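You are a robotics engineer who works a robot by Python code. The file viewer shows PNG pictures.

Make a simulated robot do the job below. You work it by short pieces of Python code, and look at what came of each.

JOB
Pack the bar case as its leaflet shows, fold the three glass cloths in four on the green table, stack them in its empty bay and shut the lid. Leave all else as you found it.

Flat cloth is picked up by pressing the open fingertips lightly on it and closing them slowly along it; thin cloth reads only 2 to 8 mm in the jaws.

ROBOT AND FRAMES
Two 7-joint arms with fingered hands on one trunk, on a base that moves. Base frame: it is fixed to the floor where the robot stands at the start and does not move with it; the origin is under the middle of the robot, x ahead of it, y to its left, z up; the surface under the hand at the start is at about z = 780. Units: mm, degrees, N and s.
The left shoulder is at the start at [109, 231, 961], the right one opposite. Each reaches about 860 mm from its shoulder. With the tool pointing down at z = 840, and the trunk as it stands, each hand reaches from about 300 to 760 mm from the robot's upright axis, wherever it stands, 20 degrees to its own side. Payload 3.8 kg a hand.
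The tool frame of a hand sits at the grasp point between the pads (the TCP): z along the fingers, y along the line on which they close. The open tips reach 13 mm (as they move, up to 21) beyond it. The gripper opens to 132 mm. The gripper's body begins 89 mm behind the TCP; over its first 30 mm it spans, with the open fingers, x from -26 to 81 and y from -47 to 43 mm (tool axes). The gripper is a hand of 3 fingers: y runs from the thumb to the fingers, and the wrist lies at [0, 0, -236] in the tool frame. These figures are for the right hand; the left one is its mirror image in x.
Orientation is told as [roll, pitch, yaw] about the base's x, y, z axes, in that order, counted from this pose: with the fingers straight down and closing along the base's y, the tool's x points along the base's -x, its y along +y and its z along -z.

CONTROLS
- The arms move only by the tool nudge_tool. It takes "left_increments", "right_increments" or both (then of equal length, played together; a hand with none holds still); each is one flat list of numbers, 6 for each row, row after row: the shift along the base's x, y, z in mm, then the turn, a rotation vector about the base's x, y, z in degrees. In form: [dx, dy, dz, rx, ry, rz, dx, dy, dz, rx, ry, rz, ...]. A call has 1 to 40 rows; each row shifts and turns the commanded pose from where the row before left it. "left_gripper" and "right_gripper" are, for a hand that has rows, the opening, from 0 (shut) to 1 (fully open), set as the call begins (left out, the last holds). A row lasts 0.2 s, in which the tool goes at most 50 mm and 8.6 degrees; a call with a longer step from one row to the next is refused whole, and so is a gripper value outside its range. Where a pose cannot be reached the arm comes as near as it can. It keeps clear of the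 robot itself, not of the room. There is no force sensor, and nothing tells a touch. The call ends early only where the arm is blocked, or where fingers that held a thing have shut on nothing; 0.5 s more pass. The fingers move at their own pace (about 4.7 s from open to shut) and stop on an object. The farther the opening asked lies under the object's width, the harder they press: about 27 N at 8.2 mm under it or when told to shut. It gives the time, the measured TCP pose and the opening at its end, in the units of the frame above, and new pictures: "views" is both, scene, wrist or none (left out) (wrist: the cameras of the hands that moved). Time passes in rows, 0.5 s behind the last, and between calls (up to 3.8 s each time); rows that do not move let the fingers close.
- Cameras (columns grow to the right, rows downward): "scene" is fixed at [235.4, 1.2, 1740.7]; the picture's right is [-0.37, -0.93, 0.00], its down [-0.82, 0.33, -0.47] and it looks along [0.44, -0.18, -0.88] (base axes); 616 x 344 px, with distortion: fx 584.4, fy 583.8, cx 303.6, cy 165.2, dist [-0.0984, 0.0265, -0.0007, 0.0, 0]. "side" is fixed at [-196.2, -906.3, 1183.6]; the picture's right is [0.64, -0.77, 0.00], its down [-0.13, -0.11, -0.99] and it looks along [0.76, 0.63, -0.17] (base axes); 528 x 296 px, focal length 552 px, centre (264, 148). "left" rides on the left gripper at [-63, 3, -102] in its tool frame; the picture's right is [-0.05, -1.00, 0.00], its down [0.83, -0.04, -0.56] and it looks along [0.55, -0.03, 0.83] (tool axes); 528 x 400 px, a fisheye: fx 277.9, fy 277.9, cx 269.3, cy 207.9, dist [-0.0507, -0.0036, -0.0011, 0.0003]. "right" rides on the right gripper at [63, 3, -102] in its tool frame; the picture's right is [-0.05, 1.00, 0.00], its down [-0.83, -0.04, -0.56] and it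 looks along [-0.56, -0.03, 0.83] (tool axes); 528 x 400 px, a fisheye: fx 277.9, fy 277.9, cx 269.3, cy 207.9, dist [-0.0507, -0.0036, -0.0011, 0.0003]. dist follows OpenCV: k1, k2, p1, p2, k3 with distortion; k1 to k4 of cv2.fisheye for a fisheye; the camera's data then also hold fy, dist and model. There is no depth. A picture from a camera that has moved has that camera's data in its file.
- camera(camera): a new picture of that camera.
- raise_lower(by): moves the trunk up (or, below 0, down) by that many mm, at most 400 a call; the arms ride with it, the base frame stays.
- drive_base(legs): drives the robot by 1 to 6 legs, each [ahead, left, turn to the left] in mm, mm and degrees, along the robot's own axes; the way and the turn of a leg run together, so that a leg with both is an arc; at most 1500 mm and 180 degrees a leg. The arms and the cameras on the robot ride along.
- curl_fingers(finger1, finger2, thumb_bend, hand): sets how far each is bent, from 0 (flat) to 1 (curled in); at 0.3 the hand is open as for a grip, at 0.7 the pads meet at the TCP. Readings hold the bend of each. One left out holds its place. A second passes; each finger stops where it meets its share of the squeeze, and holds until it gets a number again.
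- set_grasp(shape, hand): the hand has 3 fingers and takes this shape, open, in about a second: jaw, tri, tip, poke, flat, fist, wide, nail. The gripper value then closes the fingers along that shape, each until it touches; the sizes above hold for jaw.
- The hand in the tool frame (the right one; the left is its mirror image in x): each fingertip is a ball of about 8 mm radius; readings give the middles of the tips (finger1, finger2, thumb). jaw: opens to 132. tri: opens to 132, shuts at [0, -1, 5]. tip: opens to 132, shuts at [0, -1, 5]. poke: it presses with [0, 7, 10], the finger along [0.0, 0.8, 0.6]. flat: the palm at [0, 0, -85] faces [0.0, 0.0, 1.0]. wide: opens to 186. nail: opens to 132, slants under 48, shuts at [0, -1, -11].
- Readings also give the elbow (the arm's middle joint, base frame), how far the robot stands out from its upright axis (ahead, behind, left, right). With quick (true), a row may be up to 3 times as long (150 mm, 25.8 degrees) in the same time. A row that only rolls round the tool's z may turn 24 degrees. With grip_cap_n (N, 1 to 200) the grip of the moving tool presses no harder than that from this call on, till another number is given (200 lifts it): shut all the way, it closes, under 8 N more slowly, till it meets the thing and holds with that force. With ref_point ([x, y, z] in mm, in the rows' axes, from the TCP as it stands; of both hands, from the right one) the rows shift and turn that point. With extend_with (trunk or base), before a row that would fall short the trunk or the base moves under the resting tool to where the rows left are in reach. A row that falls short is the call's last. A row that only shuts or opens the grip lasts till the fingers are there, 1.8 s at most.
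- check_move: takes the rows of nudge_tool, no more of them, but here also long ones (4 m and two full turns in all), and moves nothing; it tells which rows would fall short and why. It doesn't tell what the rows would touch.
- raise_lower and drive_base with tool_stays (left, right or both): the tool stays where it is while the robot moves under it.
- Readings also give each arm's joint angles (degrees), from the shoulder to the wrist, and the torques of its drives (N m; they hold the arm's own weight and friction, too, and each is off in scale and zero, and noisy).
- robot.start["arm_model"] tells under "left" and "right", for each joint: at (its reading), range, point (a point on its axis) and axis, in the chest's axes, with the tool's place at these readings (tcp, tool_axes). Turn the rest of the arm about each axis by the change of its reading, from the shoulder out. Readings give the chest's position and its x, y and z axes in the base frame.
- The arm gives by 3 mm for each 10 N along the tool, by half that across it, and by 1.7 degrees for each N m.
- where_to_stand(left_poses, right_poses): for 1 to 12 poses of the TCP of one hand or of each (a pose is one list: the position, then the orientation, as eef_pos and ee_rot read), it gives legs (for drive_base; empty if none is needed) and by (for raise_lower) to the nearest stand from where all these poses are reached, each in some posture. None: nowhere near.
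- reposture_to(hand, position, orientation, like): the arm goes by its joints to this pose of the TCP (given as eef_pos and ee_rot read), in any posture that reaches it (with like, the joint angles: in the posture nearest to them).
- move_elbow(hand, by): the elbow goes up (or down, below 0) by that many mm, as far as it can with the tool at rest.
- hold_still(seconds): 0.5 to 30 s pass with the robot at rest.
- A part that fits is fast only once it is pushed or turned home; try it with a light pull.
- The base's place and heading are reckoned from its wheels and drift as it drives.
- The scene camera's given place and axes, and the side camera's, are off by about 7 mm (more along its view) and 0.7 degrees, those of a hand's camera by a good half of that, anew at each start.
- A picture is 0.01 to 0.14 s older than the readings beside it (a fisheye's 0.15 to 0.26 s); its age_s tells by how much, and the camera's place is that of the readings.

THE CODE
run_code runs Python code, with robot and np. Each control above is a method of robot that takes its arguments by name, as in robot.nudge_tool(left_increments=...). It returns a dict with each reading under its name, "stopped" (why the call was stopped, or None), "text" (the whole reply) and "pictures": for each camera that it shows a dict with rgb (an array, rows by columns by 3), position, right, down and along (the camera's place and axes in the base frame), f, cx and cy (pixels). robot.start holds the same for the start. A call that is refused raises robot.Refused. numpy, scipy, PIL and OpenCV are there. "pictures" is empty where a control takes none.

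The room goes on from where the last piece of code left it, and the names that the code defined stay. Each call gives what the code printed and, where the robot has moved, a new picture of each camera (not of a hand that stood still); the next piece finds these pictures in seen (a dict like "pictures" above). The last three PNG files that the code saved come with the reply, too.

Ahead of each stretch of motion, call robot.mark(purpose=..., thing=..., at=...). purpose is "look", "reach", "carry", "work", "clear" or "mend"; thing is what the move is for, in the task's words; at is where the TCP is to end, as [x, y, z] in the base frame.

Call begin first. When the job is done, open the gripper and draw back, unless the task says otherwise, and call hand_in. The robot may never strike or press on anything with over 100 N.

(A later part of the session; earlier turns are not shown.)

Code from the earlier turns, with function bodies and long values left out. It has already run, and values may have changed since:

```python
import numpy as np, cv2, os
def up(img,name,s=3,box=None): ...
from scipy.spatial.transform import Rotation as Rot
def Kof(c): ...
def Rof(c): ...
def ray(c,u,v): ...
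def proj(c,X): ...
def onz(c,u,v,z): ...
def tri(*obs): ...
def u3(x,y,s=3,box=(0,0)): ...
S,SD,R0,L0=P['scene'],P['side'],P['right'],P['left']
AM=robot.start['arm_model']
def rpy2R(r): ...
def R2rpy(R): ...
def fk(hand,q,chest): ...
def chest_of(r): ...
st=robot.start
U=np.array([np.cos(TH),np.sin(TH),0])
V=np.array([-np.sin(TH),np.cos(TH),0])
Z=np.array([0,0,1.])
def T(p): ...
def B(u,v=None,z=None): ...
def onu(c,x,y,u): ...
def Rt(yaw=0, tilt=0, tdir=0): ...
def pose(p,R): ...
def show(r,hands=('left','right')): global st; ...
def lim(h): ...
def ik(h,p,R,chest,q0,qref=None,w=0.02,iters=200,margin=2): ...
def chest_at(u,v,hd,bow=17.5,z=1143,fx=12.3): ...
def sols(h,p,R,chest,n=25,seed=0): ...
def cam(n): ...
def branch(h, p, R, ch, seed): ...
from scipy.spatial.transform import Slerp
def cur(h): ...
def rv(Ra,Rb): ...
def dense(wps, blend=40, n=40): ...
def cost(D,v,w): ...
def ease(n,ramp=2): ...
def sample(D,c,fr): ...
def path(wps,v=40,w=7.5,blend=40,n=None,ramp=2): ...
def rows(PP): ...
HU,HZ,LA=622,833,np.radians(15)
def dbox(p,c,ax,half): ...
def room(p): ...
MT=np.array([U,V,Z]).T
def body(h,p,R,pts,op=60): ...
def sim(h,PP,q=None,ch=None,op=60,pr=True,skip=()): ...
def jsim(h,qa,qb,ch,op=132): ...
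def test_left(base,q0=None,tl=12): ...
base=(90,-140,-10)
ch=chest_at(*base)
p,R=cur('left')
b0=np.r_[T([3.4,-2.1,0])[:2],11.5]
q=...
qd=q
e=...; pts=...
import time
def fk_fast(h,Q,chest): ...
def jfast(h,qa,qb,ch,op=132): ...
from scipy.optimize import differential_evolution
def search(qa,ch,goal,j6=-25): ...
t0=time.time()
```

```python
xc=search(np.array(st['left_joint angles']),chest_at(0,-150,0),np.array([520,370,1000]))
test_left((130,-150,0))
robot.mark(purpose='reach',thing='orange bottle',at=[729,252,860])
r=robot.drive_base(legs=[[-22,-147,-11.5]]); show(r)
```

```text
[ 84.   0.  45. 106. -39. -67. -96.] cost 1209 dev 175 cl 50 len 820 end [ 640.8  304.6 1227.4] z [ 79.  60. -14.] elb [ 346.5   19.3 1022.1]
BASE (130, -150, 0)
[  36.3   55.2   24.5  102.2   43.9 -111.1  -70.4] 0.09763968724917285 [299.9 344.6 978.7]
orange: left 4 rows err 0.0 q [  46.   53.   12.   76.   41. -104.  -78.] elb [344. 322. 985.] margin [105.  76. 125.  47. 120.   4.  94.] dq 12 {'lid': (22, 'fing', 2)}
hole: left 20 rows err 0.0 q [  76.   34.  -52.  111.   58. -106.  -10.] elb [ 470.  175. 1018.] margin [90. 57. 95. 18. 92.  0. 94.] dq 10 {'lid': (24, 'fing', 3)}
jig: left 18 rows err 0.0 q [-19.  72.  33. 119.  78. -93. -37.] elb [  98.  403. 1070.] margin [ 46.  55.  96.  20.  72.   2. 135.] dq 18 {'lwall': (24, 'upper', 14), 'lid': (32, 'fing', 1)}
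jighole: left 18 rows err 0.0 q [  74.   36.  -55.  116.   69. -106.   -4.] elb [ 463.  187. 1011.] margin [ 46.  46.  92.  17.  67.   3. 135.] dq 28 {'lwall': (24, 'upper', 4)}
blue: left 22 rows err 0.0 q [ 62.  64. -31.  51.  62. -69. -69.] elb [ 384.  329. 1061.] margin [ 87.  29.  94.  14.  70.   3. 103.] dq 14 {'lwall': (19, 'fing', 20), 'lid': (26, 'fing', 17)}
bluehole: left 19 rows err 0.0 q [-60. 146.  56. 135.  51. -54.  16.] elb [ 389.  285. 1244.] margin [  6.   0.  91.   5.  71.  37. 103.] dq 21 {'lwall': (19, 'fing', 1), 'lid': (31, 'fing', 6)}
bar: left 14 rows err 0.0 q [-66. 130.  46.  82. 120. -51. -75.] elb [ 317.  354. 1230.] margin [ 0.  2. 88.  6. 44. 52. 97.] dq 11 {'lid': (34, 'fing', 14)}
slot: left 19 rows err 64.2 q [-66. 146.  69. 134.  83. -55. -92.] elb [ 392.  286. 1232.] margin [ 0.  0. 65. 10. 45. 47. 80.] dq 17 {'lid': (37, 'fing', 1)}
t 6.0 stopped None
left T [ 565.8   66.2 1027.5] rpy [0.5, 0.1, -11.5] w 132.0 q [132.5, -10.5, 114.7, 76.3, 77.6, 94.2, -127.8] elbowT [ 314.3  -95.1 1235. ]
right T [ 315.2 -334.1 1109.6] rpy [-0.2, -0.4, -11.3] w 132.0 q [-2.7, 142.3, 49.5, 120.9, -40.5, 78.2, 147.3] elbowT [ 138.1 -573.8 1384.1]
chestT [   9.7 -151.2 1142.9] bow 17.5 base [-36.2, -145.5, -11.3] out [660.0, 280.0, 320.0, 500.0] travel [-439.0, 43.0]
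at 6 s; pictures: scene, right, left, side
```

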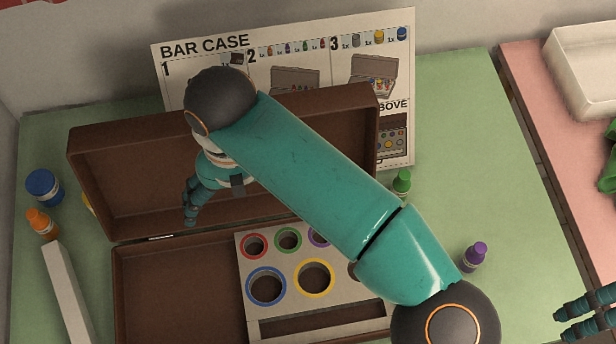

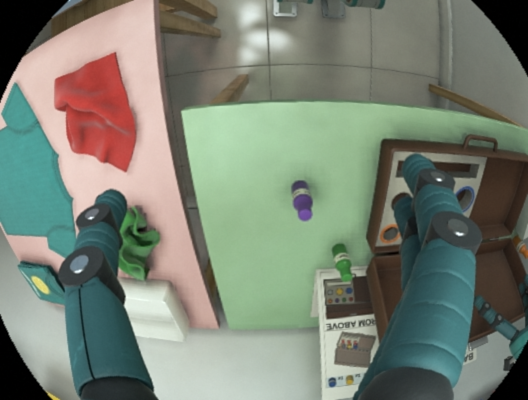

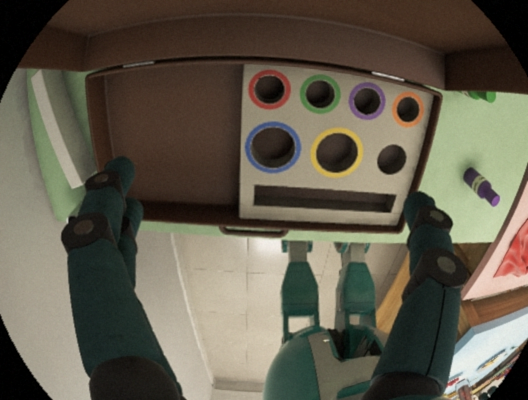

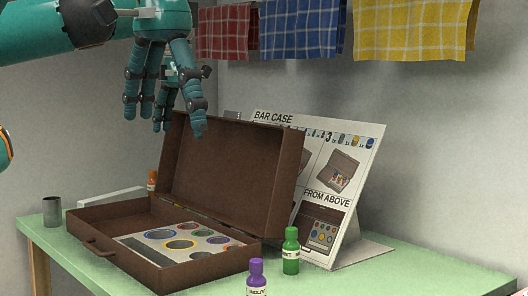

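```python
S2,SD2,L2,R2=seen['scene'],seen['side'],seen['left'],seen['right']
up(S2['rgb'],'a.png',6,(0,100,200,344)); up(L2['rgb'],'b.png',3); up(R2['rgb'],'c.png',3)
```

```text
at 6 s; pictures: a.png, b.png, c.png
```

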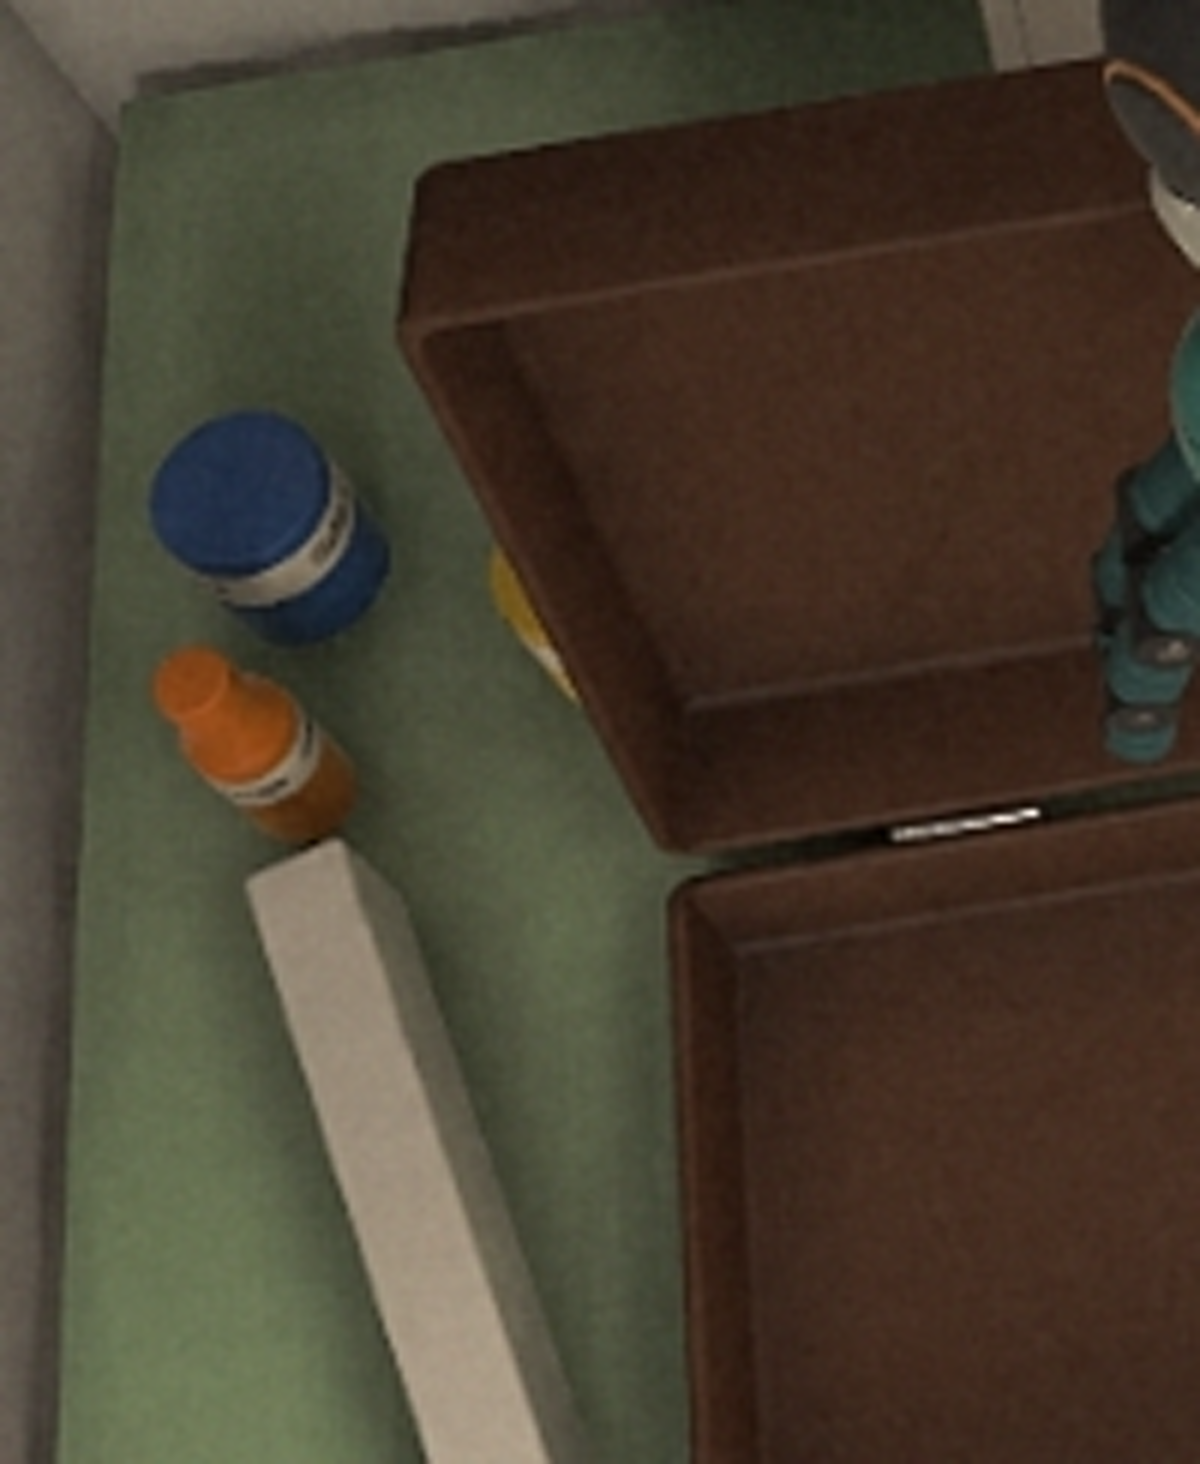

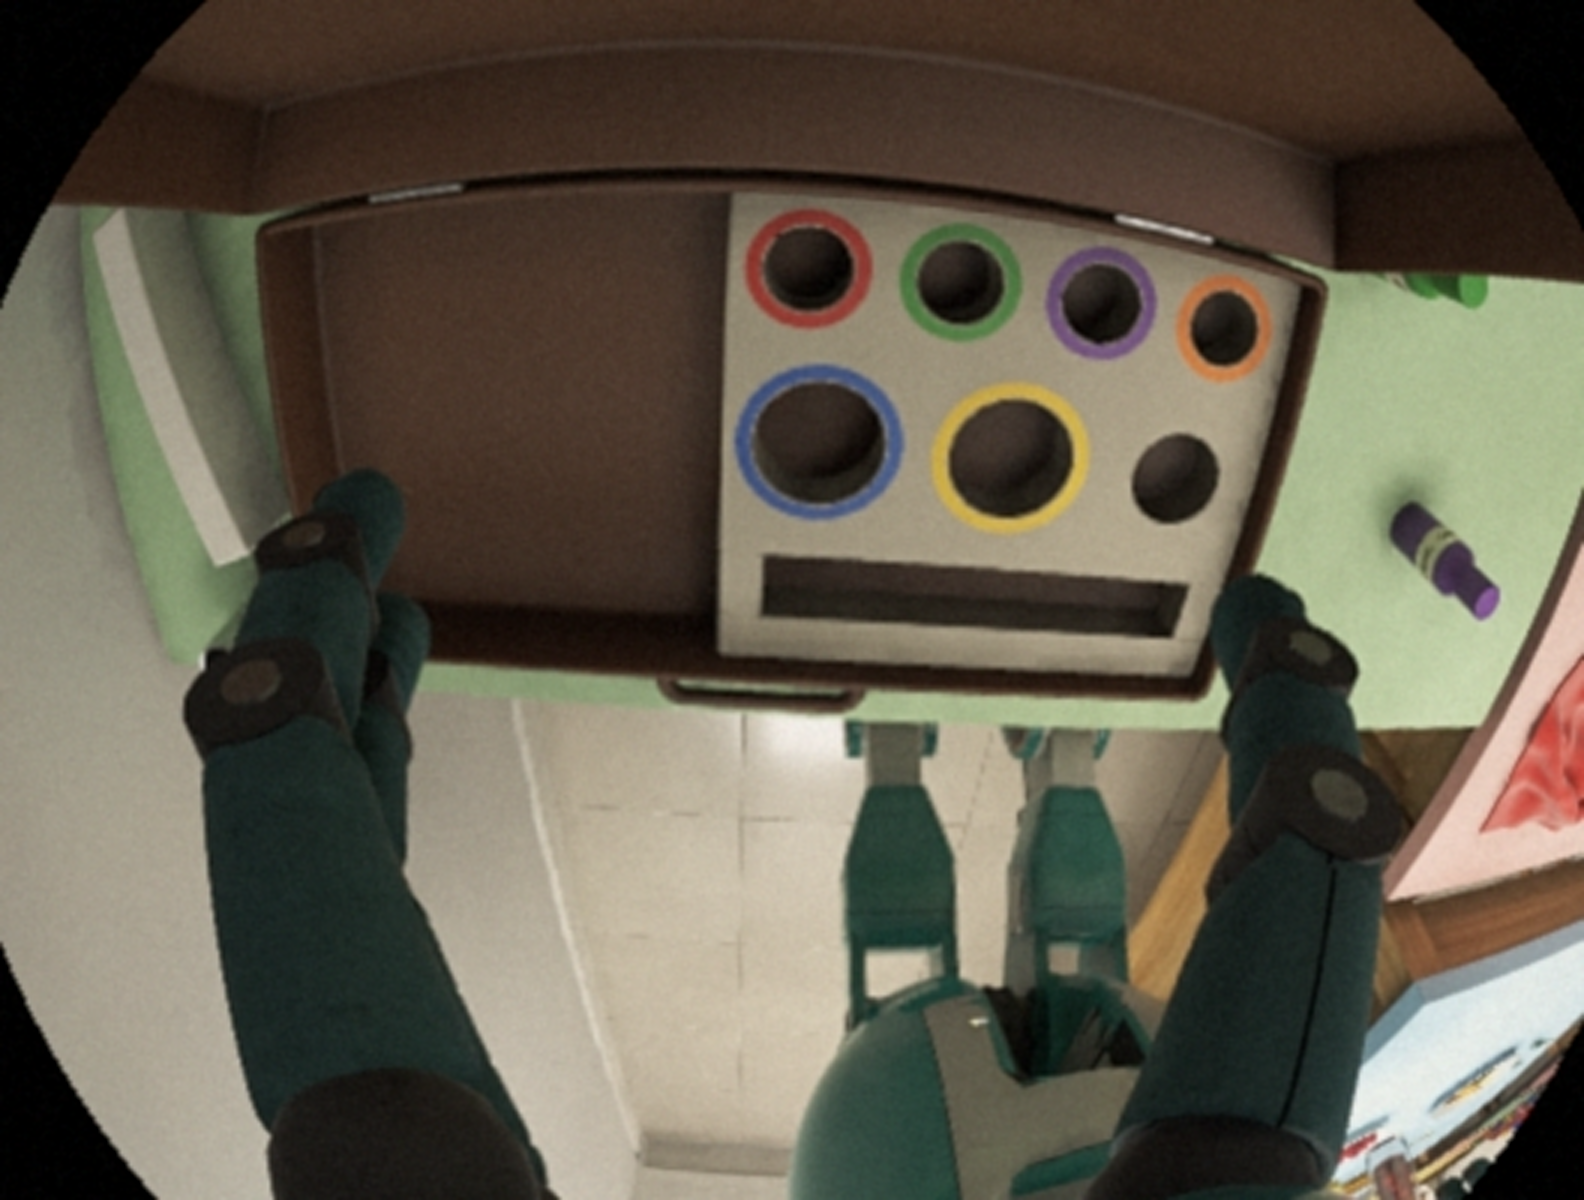

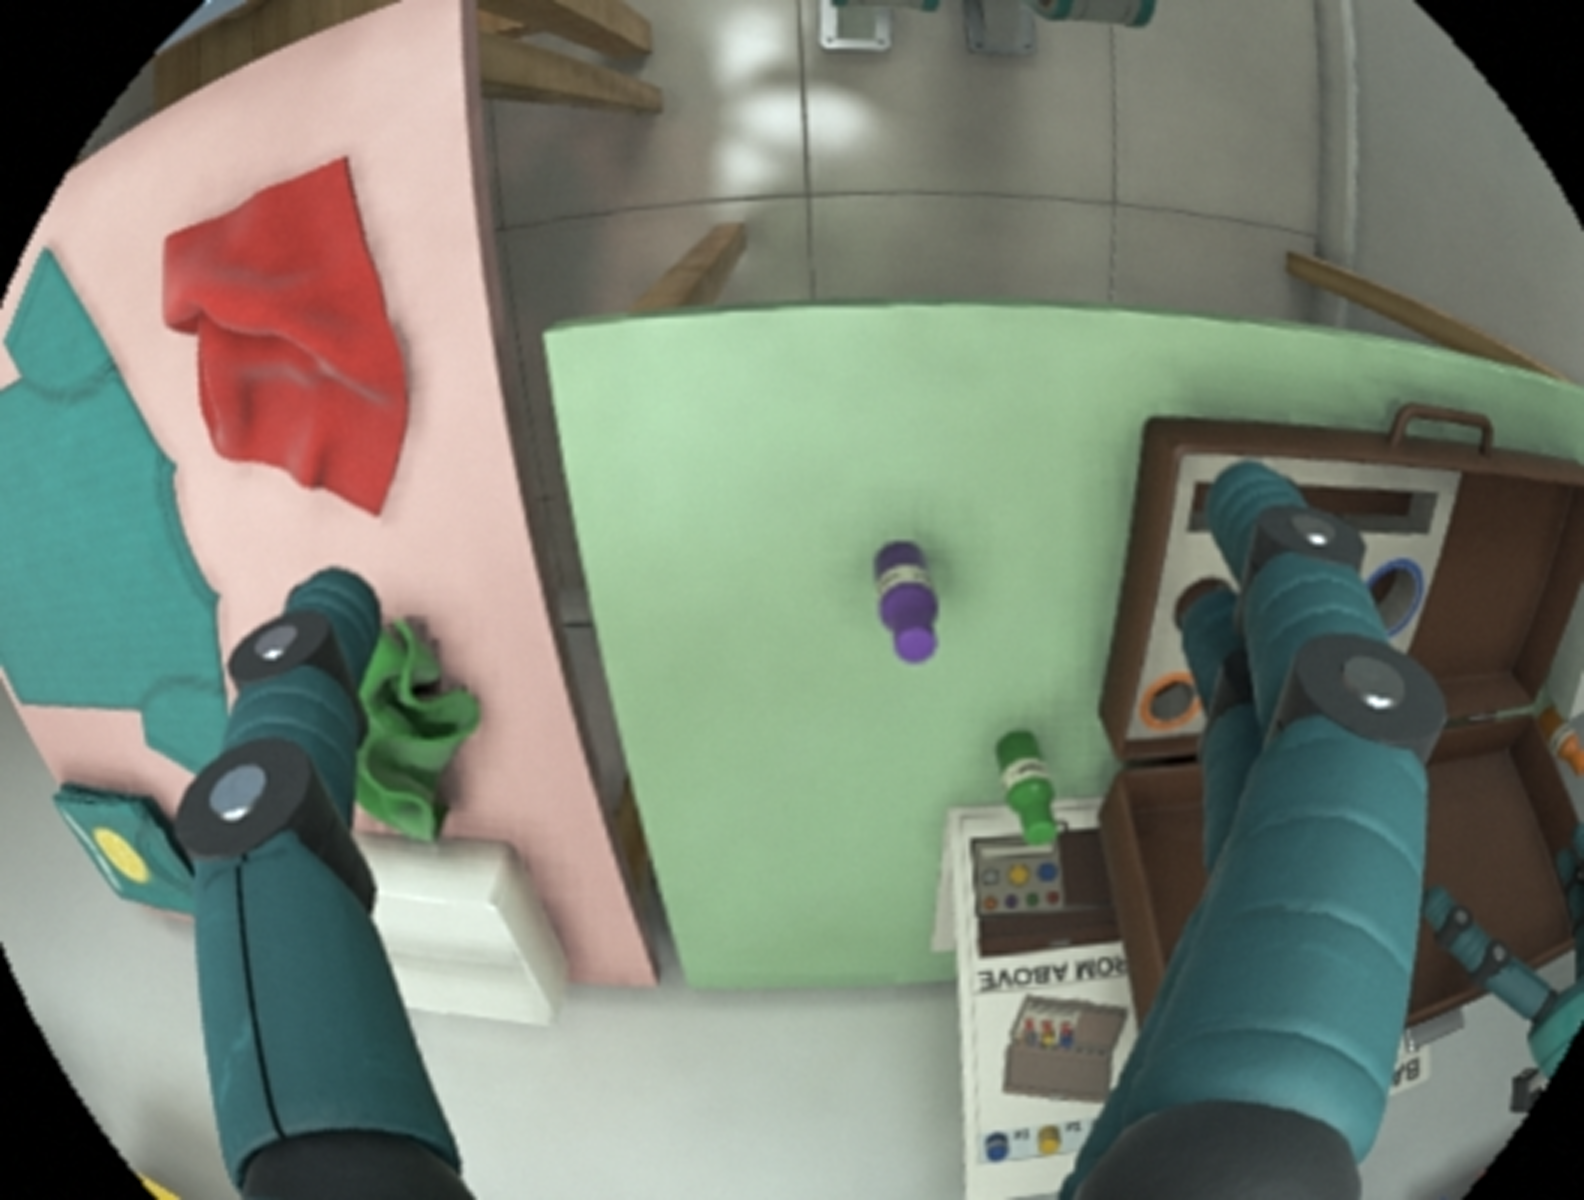

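```python
ch=chest_of(st); qa=np.array(st['left_joint angles']); chF=chest_at(130,-150,0)
def f(x):
    dev,cl,Ln,ps,R,pts=jfast('left',qa,x,ch)
    cl2=jfast('left',x,x+0.01,chF)[1]
    return Ln+np.linalg.norm(ps[-1]-np.array([500,380,980]))+10*max(0,dev-180)+20*max(0,50-cl)+20*max(0,50-cl2)+2*np.degrees(np.linalg.norm(rv(R,Rt(200,25,20))))
for sd in (1,2):
    r=differential_evolution(f,[(10,110),(-5,50),(-40,70),(60,138),(-60,60),(-110,-25),(-140,-40)],seed=sd,maxiter=70,popsize=10,polish=False)
    x=r.x; dev,cl,Ln,ps,R,pts=jfast('left',qa,x,ch); print(x.round(0),'cost',round(r.fun),'dev',round(dev),'cl',round(cl),jfast('left',x,x+0.01,chF)[1],'len',round(Ln),'end',ps[-1],'z',(R[:,2]@MT).round(2)*100,'elb',pts[3])
print(ps)
p,R,_,_=fk('left',x,chF)
q=sim('left',path([(p,R),(B(620,380,960),Rt(200,25,20))]),x,chF,op=100)
```

```text
[ 97.  -5.  70. 106. -57. -65. -96.] cost 1029 dev 180 cl 51 49.81453282829942 len 738 end [ 579.   377.2 1130.5] z [ 57.  69. -45.] elb [ 350.4  -17.6 1073.5]
[  98.   -5.   70.  105.  -58.  -64. -128.] cost 1005 dev 179 cl 50 52.39013564529807 len 739 end [ 586.5  372.8 1137.1] z [ 57.  69. -45.] elb [ 351.4  -19.8 1080.5]
[[ 565.7   66.7 1026.9]
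 [ 567.5  149.2 1030.9]
 [ 563.2  225.9 1052.6]
 [ 556.5  291.2 1089.3]
 [ 551.2  341.5 1136. ]
 [ 550.6  375.3 1186.8]
 [ 556.7  393.4 1235.1]
 [ 569.6  398.6 1275.2]
 [ 588.1  394.7 1302.3]
 [ 609.3  386.1 1313.7]
 [ 629.3  376.8 1308.8]
 [ 643.7  369.9 1289.1]
 [ 648.8  366.9 1257.6]
 [ 641.5  367.6 1218.7]
 [ 620.6  370.5 1177.1]
 [ 586.5  372.8 1137.1]]
left 8 rows err 0.0 q [  95.    9.   88.  104.  -56. -100. -155.] elb [ 502.   63. 1079.] margin [ 72.  18.  59.  35. 107.  15.  17.] dq 7 {'lwall': (42, 'fing', 8), 'lid': (-12, 'fing', 4)}
at 6 s; pictures: none, as the robot has not moved
```

```python
Rpre=Rt(200,30,15); ppre=B(610,385,975)
qb,e,pts=ik('left',ppre,Rpre,chF,[36,55,24,102,44,-108,-70],qref=[36,55,24,102,44,-108,-70]); print(qb,e,T(pts[3]))
def f(x):
    dev,cl,Ln,ps,R,pts=jfast('left',qa,x,ch)
    dev2,cl2,Ln2,ps2,_,_=jfast('left',x,qb,chF)
    return Ln+Ln2+10*max(0,dev-180)+20*max(0,50-cl)+20*max(0,min(40,jf0)-cl2)+10*max(0,dev2-150)
jf0=jfast('left',qb,qb+0.01,chF)[1]; print(jf0)
for sd in (1,2):
    r=differential_evolution(f,[(10,110),(-5,50),(-40,70),(60,138),(-60,60),(-110,-25),(-140,-40)],seed=sd,maxiter=70,popsize=10,polish=False)
    x=r.x; dev,cl,Ln,ps,R,pts=jfast('left',qa,x,ch); o=jfast('left',x,qb,chF); print(x.round(0),'cost',round(r.fun),'dev',round(dev),'cl',round(cl),o[:3],'len',round(Ln),'end',ps[-1],'z',(R[:,2]@MT).round(2)*100,'elb',pts[3])
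print(np.c_[ps,o[3]]); print(jsim('left',qa,x,ch)[:3],jsim('left',x,qb,chF)[:3])
```

```text
[  32.2   54.8   30.3  106.6   46.3 -108.5  -70.7] 0.04460248801003187 [280.7 349.  972. ]
8.337993585790919
[ 84.  -5.  65. 105. -44. -58. -40.] cost 1049 dev 178 cl 50 (np.float64(58.90677270437398), np.float64(3.6870822543331947), np.float64(236.61470824191179)) len 719 end [ 602.4  387.  1087.8] z [ 63.  69. -34.] elb [ 332.1    2.1 1008.1]
[ 83.  -5.  68. 102. -38. -56. -40.] cost 1052 dev 180 cl 53 (np.float64(70.76366729112907), np.float64(3.4597342037158025), np.float64(251.48719010665943)) len 703 end [ 625.5  381.5 1066.3] z [ 69.  64. -34.] elb [ 330.3    3.5 1003.7]
[[ 565.7   66.7 1026.9  760.8  379.6 1067.4]
 [ 567.6  146.2 1021.7  755.   398.7 1070.3]
 [ 563.6  221.2 1032.2  749.3  414.6 1074.2]
 [ 557.   287.  1056.5  743.9  426.9 1078.5]
 [ 551.5  340.  1091.1  738.7  435.6 1082.6]
 [ 550.   378.6 1131.2  733.8  440.8 1085.6]
 [ 554.7  402.7 1171.2  728.8  442.6 1086.9]
 [ 566.2  413.9 1206.   723.6  441.3 1085.8]
 [ 583.7  414.8 1230.8  717.7  437.2 1081.8]
 [ 604.8  408.9 1242.7  710.5  431.1 1074.5]
 [ 626.5  399.7 1239.9  701.6  423.5 1063.9]
 [ 645.1  390.4 1222.7  690.3  415.  1050.1]
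 [ 656.8  383.3 1193.2  675.9  406.3 1033.4]
 [ 658.6  379.6 1154.5  658.   398.1 1014.7]
 [ 648.4  379.4 1110.8  636.1  390.9  994.9]
 [ 625.5  381.5 1066.3  610.   385.   975. ]]
(np.float64(179.3138475499775), np.float64(-5.129065921069241), {'lwall': (57, 'fing', np.float64(0.55)), 'bwall': (259, 'fing', np.float64(0.9)), 'table': (172, 'upper', np.float64(1.0)), 'case': (131, 'upper', np.float64(1.0)), 'lid': (69, 'fing', np.float64(0.14)), 'leaf': (191, 'fing', np.float64(0.14)), 'rail': (151, 'fing', np.float64(0.9))}) (np.float64(70.96542345423569), np.float64(0.0), {'lwall': (8, 'fing', np.float64(0.52)), 'bwall': (137, 'fing', np.float64(0.0)), 'table': (102, 'upper', np.float64(0.62)), 'case': (49, 'upper', np.float64(0.55)), 'lid': (2, 'fing', np.float64(0.86)), 'leaf': (133, 'cam', np.float64(0.0)), 'rail': (41, 'fing', np.float64(0.0))})
at 6 s; pictures: none, as the robot has not moved
```

```python
robot.mark(purpose='reach',thing='orange bottle',at=[729,252,860])
p0,Rl0=cur('left')
PP=path([(p0,Rl0),(p0+B(-5,20,10),Rl0)],v=15)
r=robot.nudge_tool(left_increments=rows(PP),left_gripper=0.38); show(r)
ch=chest_of(st); qa=np.array(st['left_joint angles'])
def f(x):
    dev,cl,Ln,ps,R,pts=jfast('left',qa,x,ch,op=90)
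    dev2,cl2,Ln2,ps2,_,_=jfast('left',x,qb,chF,op=50)
    return Ln+Ln2+10*max(0,dev-180)+20*max(0,55-cl)+20*max(0,45-cl2)+10*max(0,dev2-150)
r=differential_evolution(f,[(10,110),(-5,50),(-40,70),(60,138),(-60,60),(-110,-25),(-140,-40)],seed=1,maxiter=90,popsize=10,polish=False)
x=r.x; dev,cl,Ln,ps,R,pts=jfast('left',qa,x,ch); o=jfast('left',x,qb,chF,op=50); print(x.round(0),'cost',round(r.fun),'dev',round(dev),'cl',round(cl),o[:3],'len',round(Ln),'end',ps[-1],'z',(R[:,2]@MT).round(2)*100,'elb',pts[3])
print(np.c_[ps,o[3]]); print(jsim('left',qa,x,ch,90)[:3],jsim('left',x,qb,chF,50)[:3])
```

```text
t 6.8 stopped None
left T [ 560.5   85.  1037.3] rpy [0.5, 0.1, -11.6] w 99.7 q [132.9, -8.7, 113.9, 77.4, 76.7, 94.8, -130.7] elbowT [ 318.   -87.6 1241. ]
right T [ 314.8 -336.3 1109.4] rpy [-0.1, -0.4, -11.3] w 132.0 q [-2.7, 142.3, 49.5, 120.9, -40.5, 78.2, 147.3] elbowT [ 137.4 -575.1 1384. ]
chestT [   9.5 -152.8 1142.9] bow 17.5 base [-36.3, -146.0, -11.3] out [660.0, 280.0, 320.0, 500.0] travel [-439.0, 43.0]
[ 95.  -4.  70. 108. -39. -70. -42.] cost 1073 dev 180 cl 54 (np.float64(70.86888284303946), np.float64(41.915837567366005), np.float64(281.75602145439893)) len 729 end [ 612.5  349.  1138.7] z [ 76.  53. -39.] elb [ 350.6  -11.9 1066. ]
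[[ 560.7   84.5 1037.5  747.6  348.9 1139. ]
 [ 562.6  164.6 1038.4  743.7  369.  1139.5]
 [ 558.   239.7 1056.   739.3  386.1 1140.7]
 [ 550.6  304.6 1088.   734.8  399.9 1141.8]
 [ 544.1  355.6 1130.4  730.3  410.3 1142.2]
 [ 541.6  391.  1177.8  725.8  417.3 1141.2]
 [ 545.3  411.1 1224.4  721.5  420.9 1138.1]
 [ 555.9  417.8 1264.7  717.   421.6 1132.2]
 [ 572.7  414.1 1294.   711.9  419.8 1123.1]
 [ 593.3  403.9 1309.   705.8  416.  1110.4]
 [ 614.6  390.8 1308.6  698.   410.9 1094. ]
 [ 632.7  377.9 1293.   687.7  405.1 1074.3]
 [ 643.9  367.1 1264.6  674.4  399.1 1051.7]
 [ 645.3  359.2 1226.6  657.3  393.5 1026.8]
 [ 634.9  353.7 1183.2  635.9  388.7 1000.9]
 [ 612.5  349.  1138.7  610.   385.   975. ]]
(np.float64(179.73606520729004), np.float64(-1.7349172015969998), {'lwall': (59, 'fing', np.float64(0.45)), 'bwall': (280, 'fing', np.float64(0.9)), 'table': (232, 'fing', np.float64(0.07)), 'case': (179, 'fing', np.float64(0.07)), 'lid': (87, 'cam', np.float64(0.0)), 'leaf': (215, 'fing', np.float64(0.1)), 'rail': (172, 'fing', np.float64(0.9))}) (np.float64(71.03123842480888), np.float64(0.0), {'lwall': (46, 'fing', np.float64(0.52)), 'bwall': (170, 'fing', np.float64(0.0)), 'table': (116, 'upper', np.float64(0.72)), 'case': (64, 'upper', np.float64(0.66)), 'lid': (38, 'fing', np.float64(0.86)), 'leaf': (186, 'cam', np.float64(0.0)), 'rail': (62, 'fing', np.float64(0.0))})
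at 7 s; pictures: scene, left, side
```

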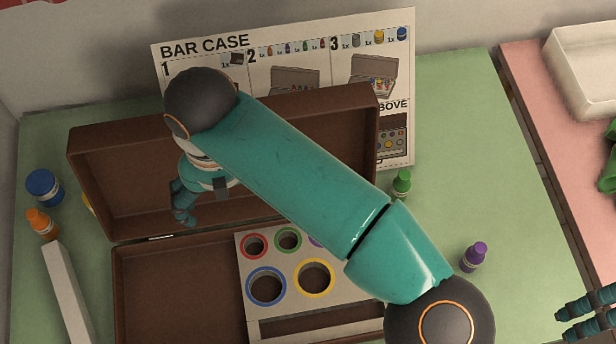

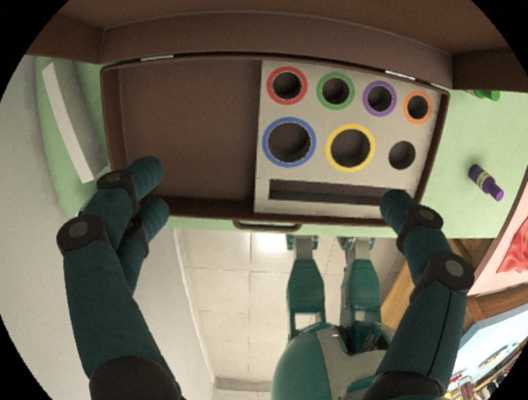

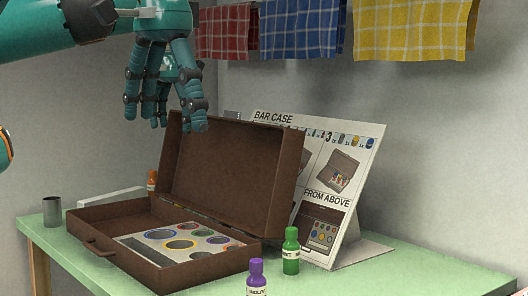

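```python
r=robot.camera(camera='left'); print(r['text'][:500]); L3=r['pictures']['left']
sd=cam('side'); up(sd['rgb'],'a.png',7,(100,0,250,150)); up(L3['rgb'],'b.png',2.5)
sc=cam('scene'); up(sc['rgb'],'c.png',6,(130,50,290,250))
```

```text
taken
at 8 s; pictures: a.png, b.png, c.png
```

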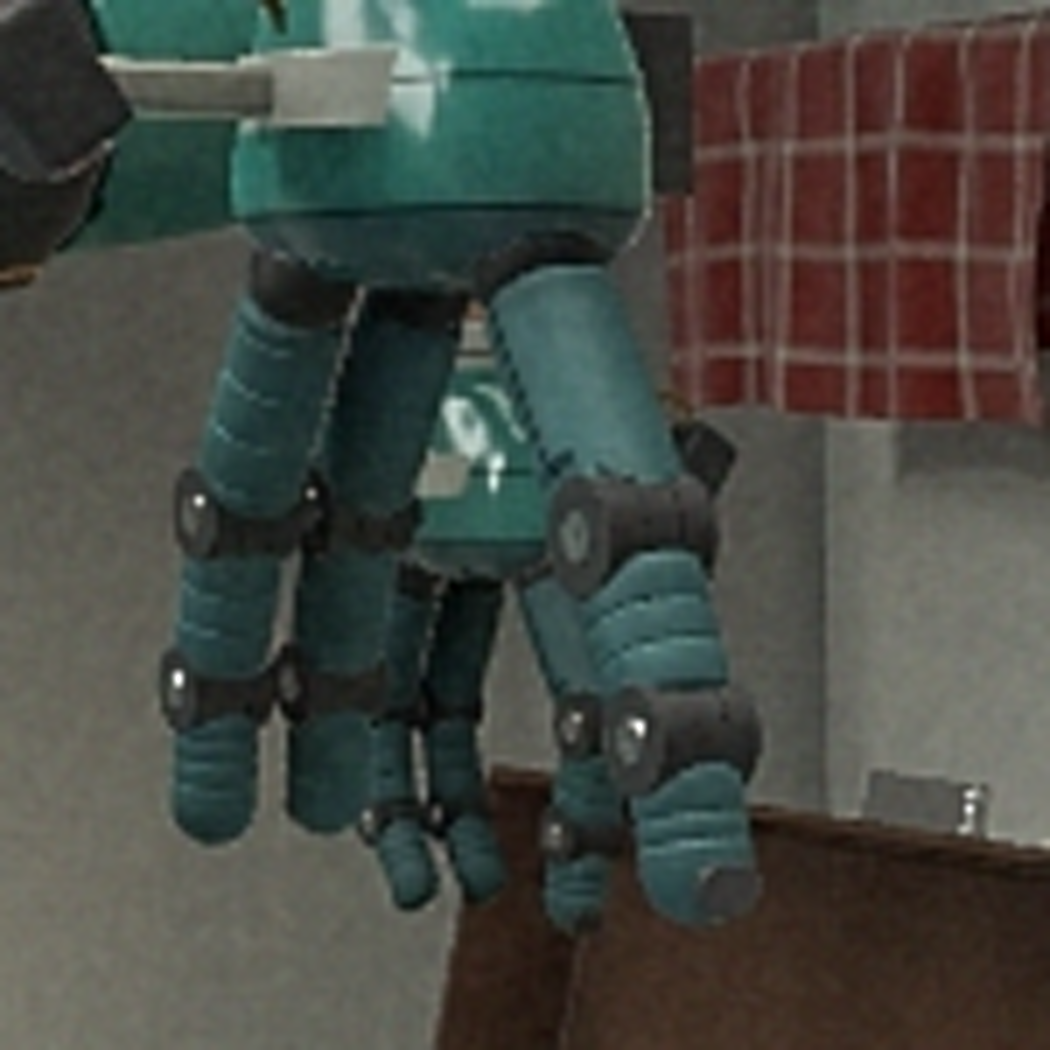

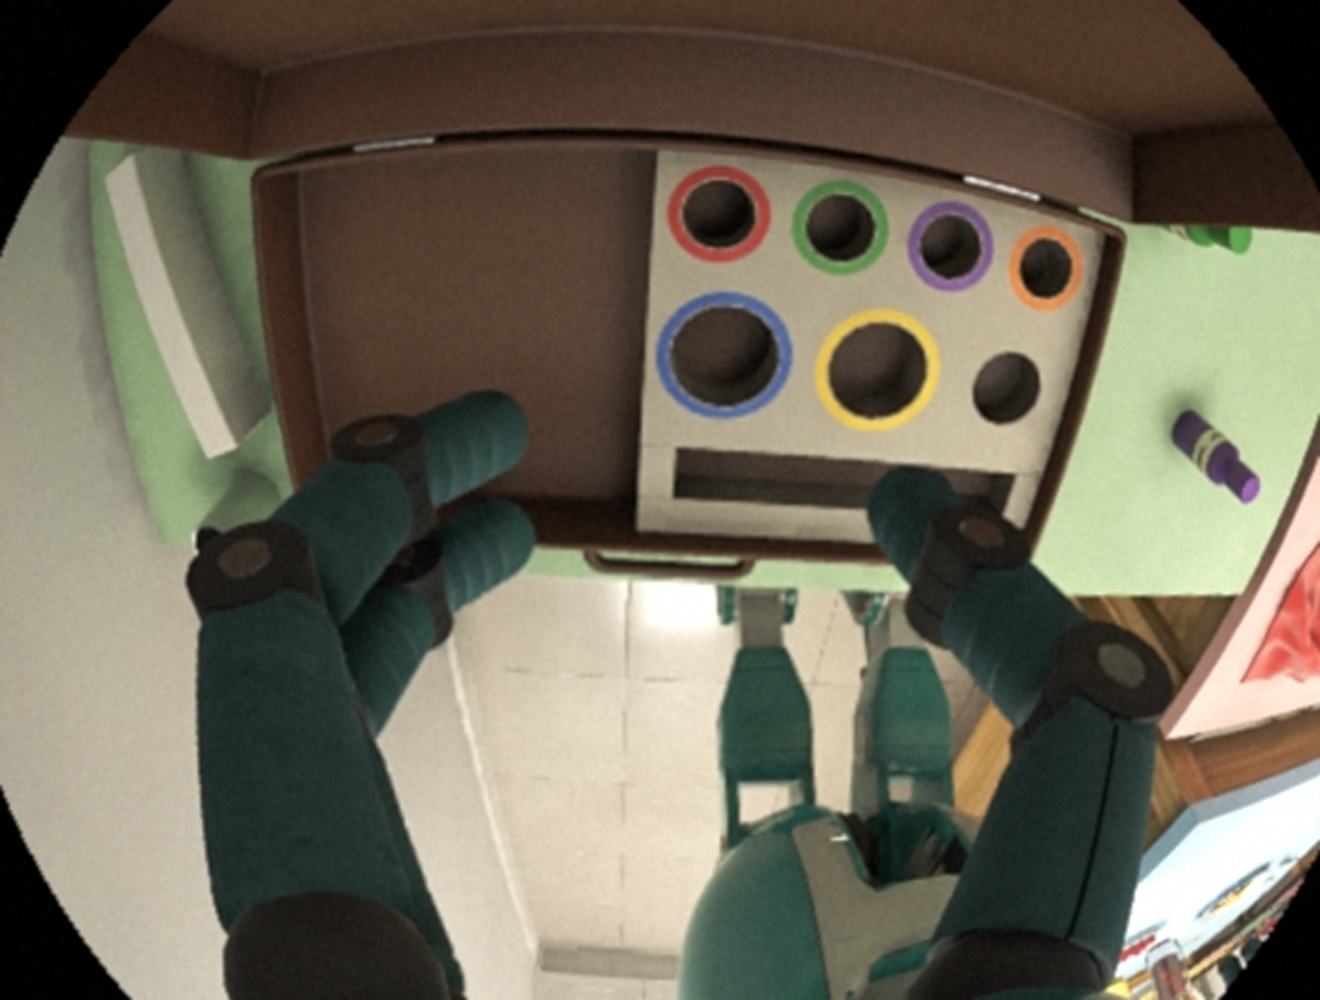

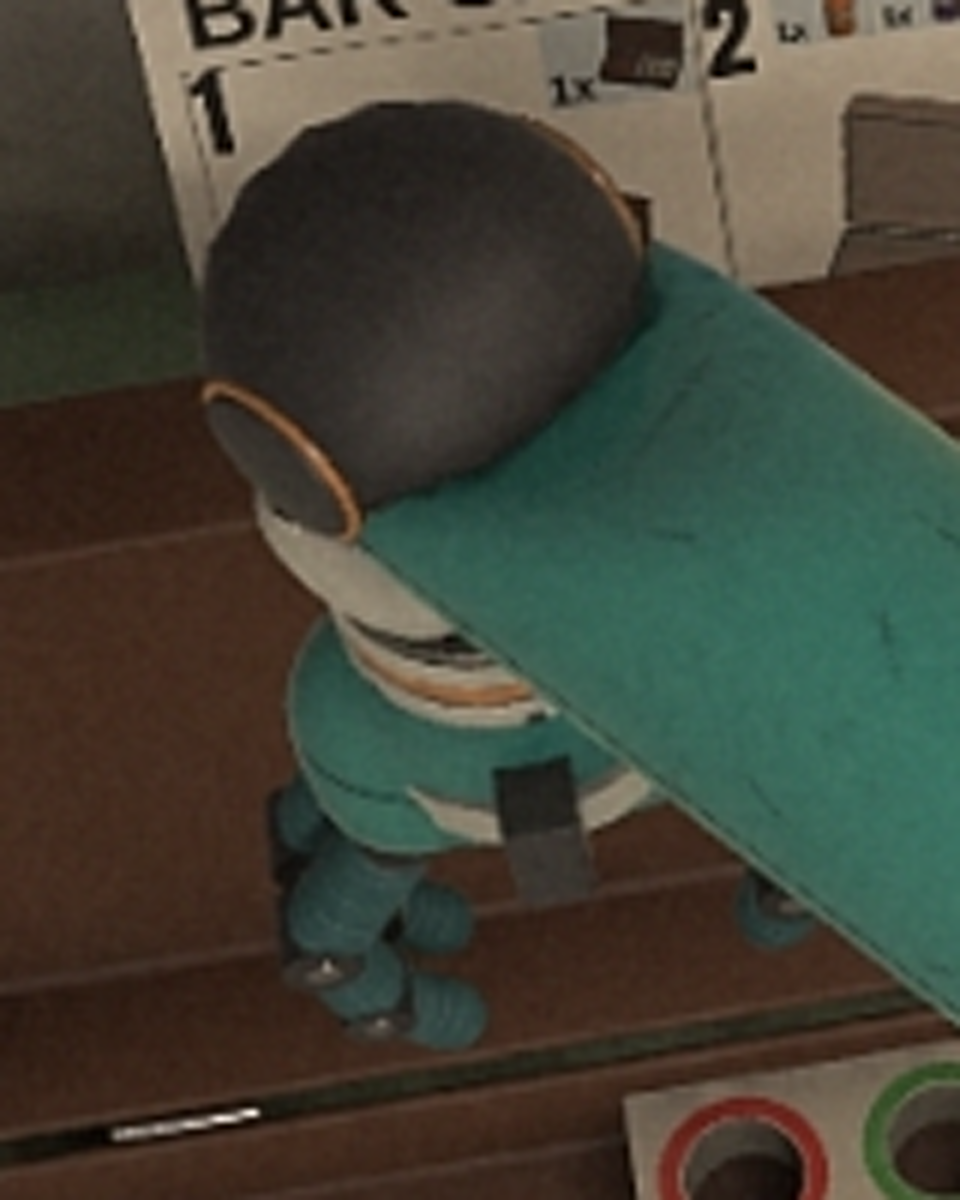

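```python
def toolcam(h):
    c=dict(L0 if h=='left' else R0); p=np.array(robot.start[h+'_eef_pos']); R=rpy2R(robot.start[h+'_ee_rot'])
    c['position']=R.T@(c['position']-p)
    for k in('right','down','along'): c[k]=R.T@c[k]
    return c
TC={h:toolcam(h) for h in('left','right')}
print(TC['left']['position'],TC['right']['position'])
def onx(c,u,v,x): d=ray(c,u,v); p=c['position']; return p+d*(x-p[0])/d[0]
c=TC['left']
for n,p,x in[('tip1',(492,425),-11),('tip2',(505,532),12),('dj',(378,432),-21),('mj',(245,555),-23),('ttip',(910,508),0),('tdj',(982,530),-11),('tmj',(1122,665),-13)]: print(n,onx(c,*u3(*p,2.5),x))
print('open')
for n,p,x in[('tip1',(300,428),-11),('dj',(255,443),-21),('mj',(208,570),-23),('ttip',(1048,518),0),('tdj',(1092,540),-11),('tmj',(1115,660),-13)]: print(n,onx(c,*u3(*p,2.5),x))
print([k for k in r.keys()])
```

```text
[ -63.     4.3 -102.1] [  63.2    3.4 -102.9]
tip1 [-11.   32.8   2.8]
tip2 [12.  32.4  3.8]
dj [-21.   43.9 -20. ]
mj [-23.   47.8 -52.3]
ttip [  0.  -42.1  -0.6]
tdj [-11.  -44.5 -23.4]
tmj [-13.  -52.9 -54.8]
open
tip1 [-11.   70.8   1.3]
dj [-21.   64.  -23.3]
mj [-23.   51.4 -55.3]
ttip [  0.  -72.7  -1.5]
tdj [-11.  -65.5 -24.9]
tmj [-13.  -52.2 -53.9]
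['stopped', 'text', 'taken', 'pictures']
at 8 s; pictures: none, as the robot has not moved
```

```python
def body(h,p,R,pts,op=60):
    sx=1 if h=='right' else -1; S_=[]
    for a,b,r,nm in((pts[1],pts[3],52,'upper'),(pts[3],pts[5],46,'fore')):
        for t in np.linspace(0,1,6): S_.append((a+(b-a)*t,r,nm))
    for l,r,nm in [((0,0,-236),42,'wrist'),((0,0,-180),38,'wrist'),((0,0,-120),44,'palm'),((66*sx,3,-108),20,'cam')]+[((x,s*y,z),r,'fing') for s,xs in((1,(-12,12)),(-1,(0,))) for x in xs for y,z,r in((op/2+8,5,8),(30+op*0.26,-22,11),(51,-54,13))]:
        S_.append((p+R@np.array(l,float),r,nm))
    return S_
print(jsim('left',qa,x,ch,50)[:3],jsim('left',x,qb,chF,50)[:3])
p,R,_,_=fk('left',x,ch)
robot.mark(purpose='reach',thing='orange bottle',at=[729,252,860])
try:
    r=robot.reposture_to(hand='left',position=[float(a) for a in p],orientation=[float(a) for a in R2rpy(R)],like=[float(a) for a in x]); show(r)
except robot.Refused as e: print('refused',e)
```

```text
(np.float64(515.4103864659158), np.float64(-214.052756787043), {'lwall': (205, 'fing', np.float64(0.28)), 'bwall': (217, 'cam', np.float64(0.34)), 'table': (-59, 'fore', np.float64(0.48)), 'case': (-67, 'fore', np.float64(0.45)), 'lid': (-54, 'palm', np.float64(0.41)), 'leaf': (-10, 'cam', np.float64(0.45)), 'rail': (169, 'cam', np.float64(0.17))}) (np.float64(416.46818130503436), np.float64(-182.91780280488592), {'lwall': (31, 'fing', np.float64(0.83)), 'bwall': (299, 'fing', np.float64(0.93)), 'table': (-56, 'fore', np.float64(0.66)), 'case': (-5, 'fore', np.float64(0.69)), 'lid': (44, 'fing', np.float64(0.9)), 'leaf': (196, 'fing', np.float64(0.83)), 'rail': (252, 'fing', np.float64(1.0))})
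Traceback (most recent call last):
  File "code20", line 10, in <module>
    p,R,_,_=fk('left',x,ch)
            ~~^^^^^^^^^^^^^
  File "code4", line 12, in fk
    Ri=Rot.from_rotvec(a*np.radians(q[i]-m['at'][i])).as_matrix()
                                    ~^^^
TypeError: 'int' object is not subscriptable
at 8 s; pictures: none, as the robot has not moved
```

```python
qmid=np.array([95.,-4,70,108,-39,-70,-42]); ch=chest_of(st); qa=np.array(st['left_joint angles'])
o1=jsim('left',qa,qmid,ch,50); o2=jsim('left',qmid,qb,chF,50); print(o1[:3]); print(o2[:3])
if min(v[0] for v in o1[2].values())>45 and o1[0]<195:
    p,R,_,_=fk('left',qmid,ch)
    robot.mark(purpose='reach',thing='orange bottle',at=[729,252,860])
    try:
        r=robot.reposture_to(hand='left',position=[float(a) for a in p],orientation=[float(a) for a in R2rpy(R)],like=[float(a) for a in qmid]); show(r)
    except robot.Refused as e: print('refused',e)
```

```text
(np.float64(180.8094670827319), np.float64(-1.7290998368762303), {'lwall': (59, 'fing', np.float64(0.45)), 'bwall': (282, 'fing', np.float64(0.86)), 'table': (234, 'upper', np.float64(1.0)), 'case': (184, 'fing', np.float64(0.07)), 'lid': (90, 'cam', np.float64(0.03)), 'leaf': (222, 'fing', np.float64(0.07)), 'rail': (174, 'fing', np.float64(0.86))})
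(np.float64(71.69115754049731), np.float64(0.0), {'lwall': (46, 'fing', np.float64(0.55)), 'bwall': (171, 'fing', np.float64(0.0)), 'table': (116, 'upper', np.float64(0.72)), 'case': (64, 'upper', np.float64(0.66)), 'lid': (37, 'fing', np.float64(0.86)), 'leaf': (188, 'cam', np.float64(0.0)), 'rail': (63, 'fing', np.float64(0.0))})
t 12.2 stopped None
left T [ 611.3  348.7 1136.9] rpy [66.7, 5.0, -68.7] w 49.2 q [110.2, -6.9, 88.5, 108.1, -43.0, -59.3, -55.5] elbowT [ 349.6  -47.4 1137.9]
right T [ 314.7 -336.2 1109.5] rpy [-0.1, -0.4, -11.3] w 132.0 q [-2.8, 142.4, 49.5, 120.9, -40.6, 78.1, 147.3] elbowT [ 137.2 -574.1 1384.9]
chestT [   9.3 -152.6 1143.3] bow 17.4 base [-36.3, -145.9, -11.3] out [660.0, 280.0, 530.0, 500.0] travel [-439.0, 43.0]
at 12 s; pictures: scene, left, side
```

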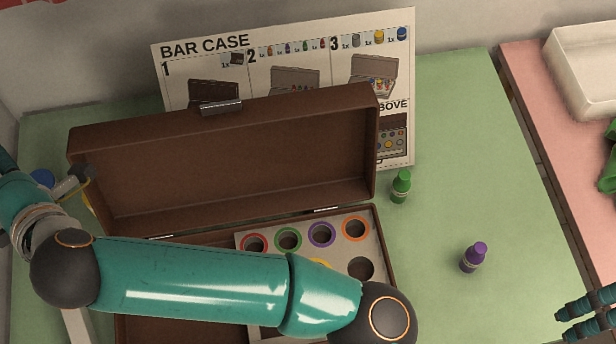

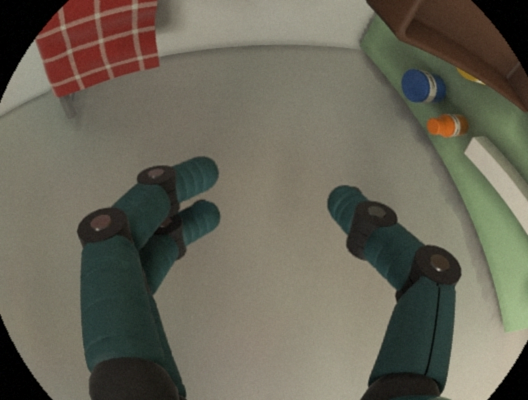

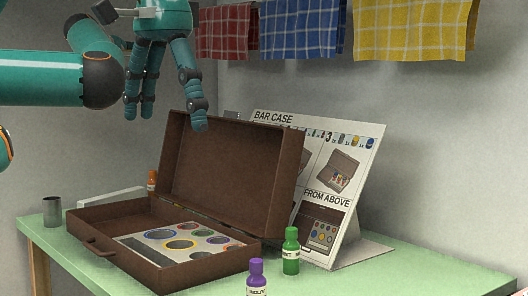

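```python
L4=seen['left']; up(L4['rgb'],'a.png',6,(20,0,200,140)); up(L4['rgb'],'b.png',6,(348,0,528,240))
def tT(*o): X,e=tri(*o); return T(X),e
print('red cloth',tT((L4,57,95),(SD,*u3(588,177))),tT((L4,159,67),(SD,*u3(745,181))))
print('orange top',tT((L4,430,127),(S2,*u3(192,684,6,(0,100))),(SD2,*u3(917,184,6,(0,140)))))
print('blue top',tT((L4,416,85),(S2,*u3(240,492,6,(0,100)))))
qa=np.array(st['left_joint angles'])
for q3 in (15,30,45):
    qq,e,pts=ik('left',ppre,Rpre,chF,qb,qref=qb+np.array([0,0,q3-30,0,0,0,0])*3); print(qq,e,T(pts[3]),jsim('left',qa,qq,chF,50)[:3])
```

```text
red cloth (array([ 719.2,  312.1, 1198.5]), [46.6, 46.6]) (array([1259. ,  748.6, 1155.7]), [3.5, 3.5])
orange top (array([685.7, 430. , 861.2]), [2.7, 3.5, 1.8])
blue top (array([755.7, 422.7, 839.9]), [2.9, 2.9])
[  28.7   60.    27.6  106.4   51.7 -103.8  -66.5] 0.16250861941918865 [264.3 366.2 991. ] (np.float64(148.1818898778951), np.float64(0.0), {'lwall': (-4, 'fing', np.float64(0.45)), 'bwall': (170, 'fing', np.float64(0.0)), 'table': (131, 'upper', np.float64(0.72)), 'case': (80, 'upper', np.float64(0.69)), 'lid': (43, 'fing', np.float64(0.9)), 'leaf': (187, 'cam', np.float64(0.0)), 'rail': (62, 'fing', np.float64(0.0))})
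[  32.1   54.8   30.3  106.6   46.3 -108.5  -70.7] 0.0003158799891661585 [280.7 349.  972. ] (np.float64(128.52882063492208), np.float64(0.0), {'lwall': (8, 'fing', np.float64(0.48)), 'bwall': (170, 'fing', np.float64(0.0)), 'table': (124, 'upper', np.float64(0.79)), 'case': (74, 'upper', np.float64(0.72)), 'lid': (43, 'fing', np.float64(0.9)), 'leaf': (187, 'cam', np.float64(0.0)), 'rail': (62, 'fing', np.float64(0.0))})
[  35.8   49.7   33.2  106.8   40.3 -113.   -75.8] 0.14332247883561158 [299.  329.2 955.8] (np.float64(109.2361147218069), np.float64(0.0), {'lwall': (20, 'fing', np.float64(0.52)), 'bwall': (170, 'fing', np.float64(0.0)), 'table': (117, 'upper', np.float64(0.86)), 'case': (68, 'upper', np.float64(0.79)), 'lid': (43, 'fing', np.float64(0.9)), 'leaf': (187, 'cam', np.float64(0.0)), 'rail': (62, 'fing', np.float64(0.0))})
at 12 s; pictures: a.png, b.png
```

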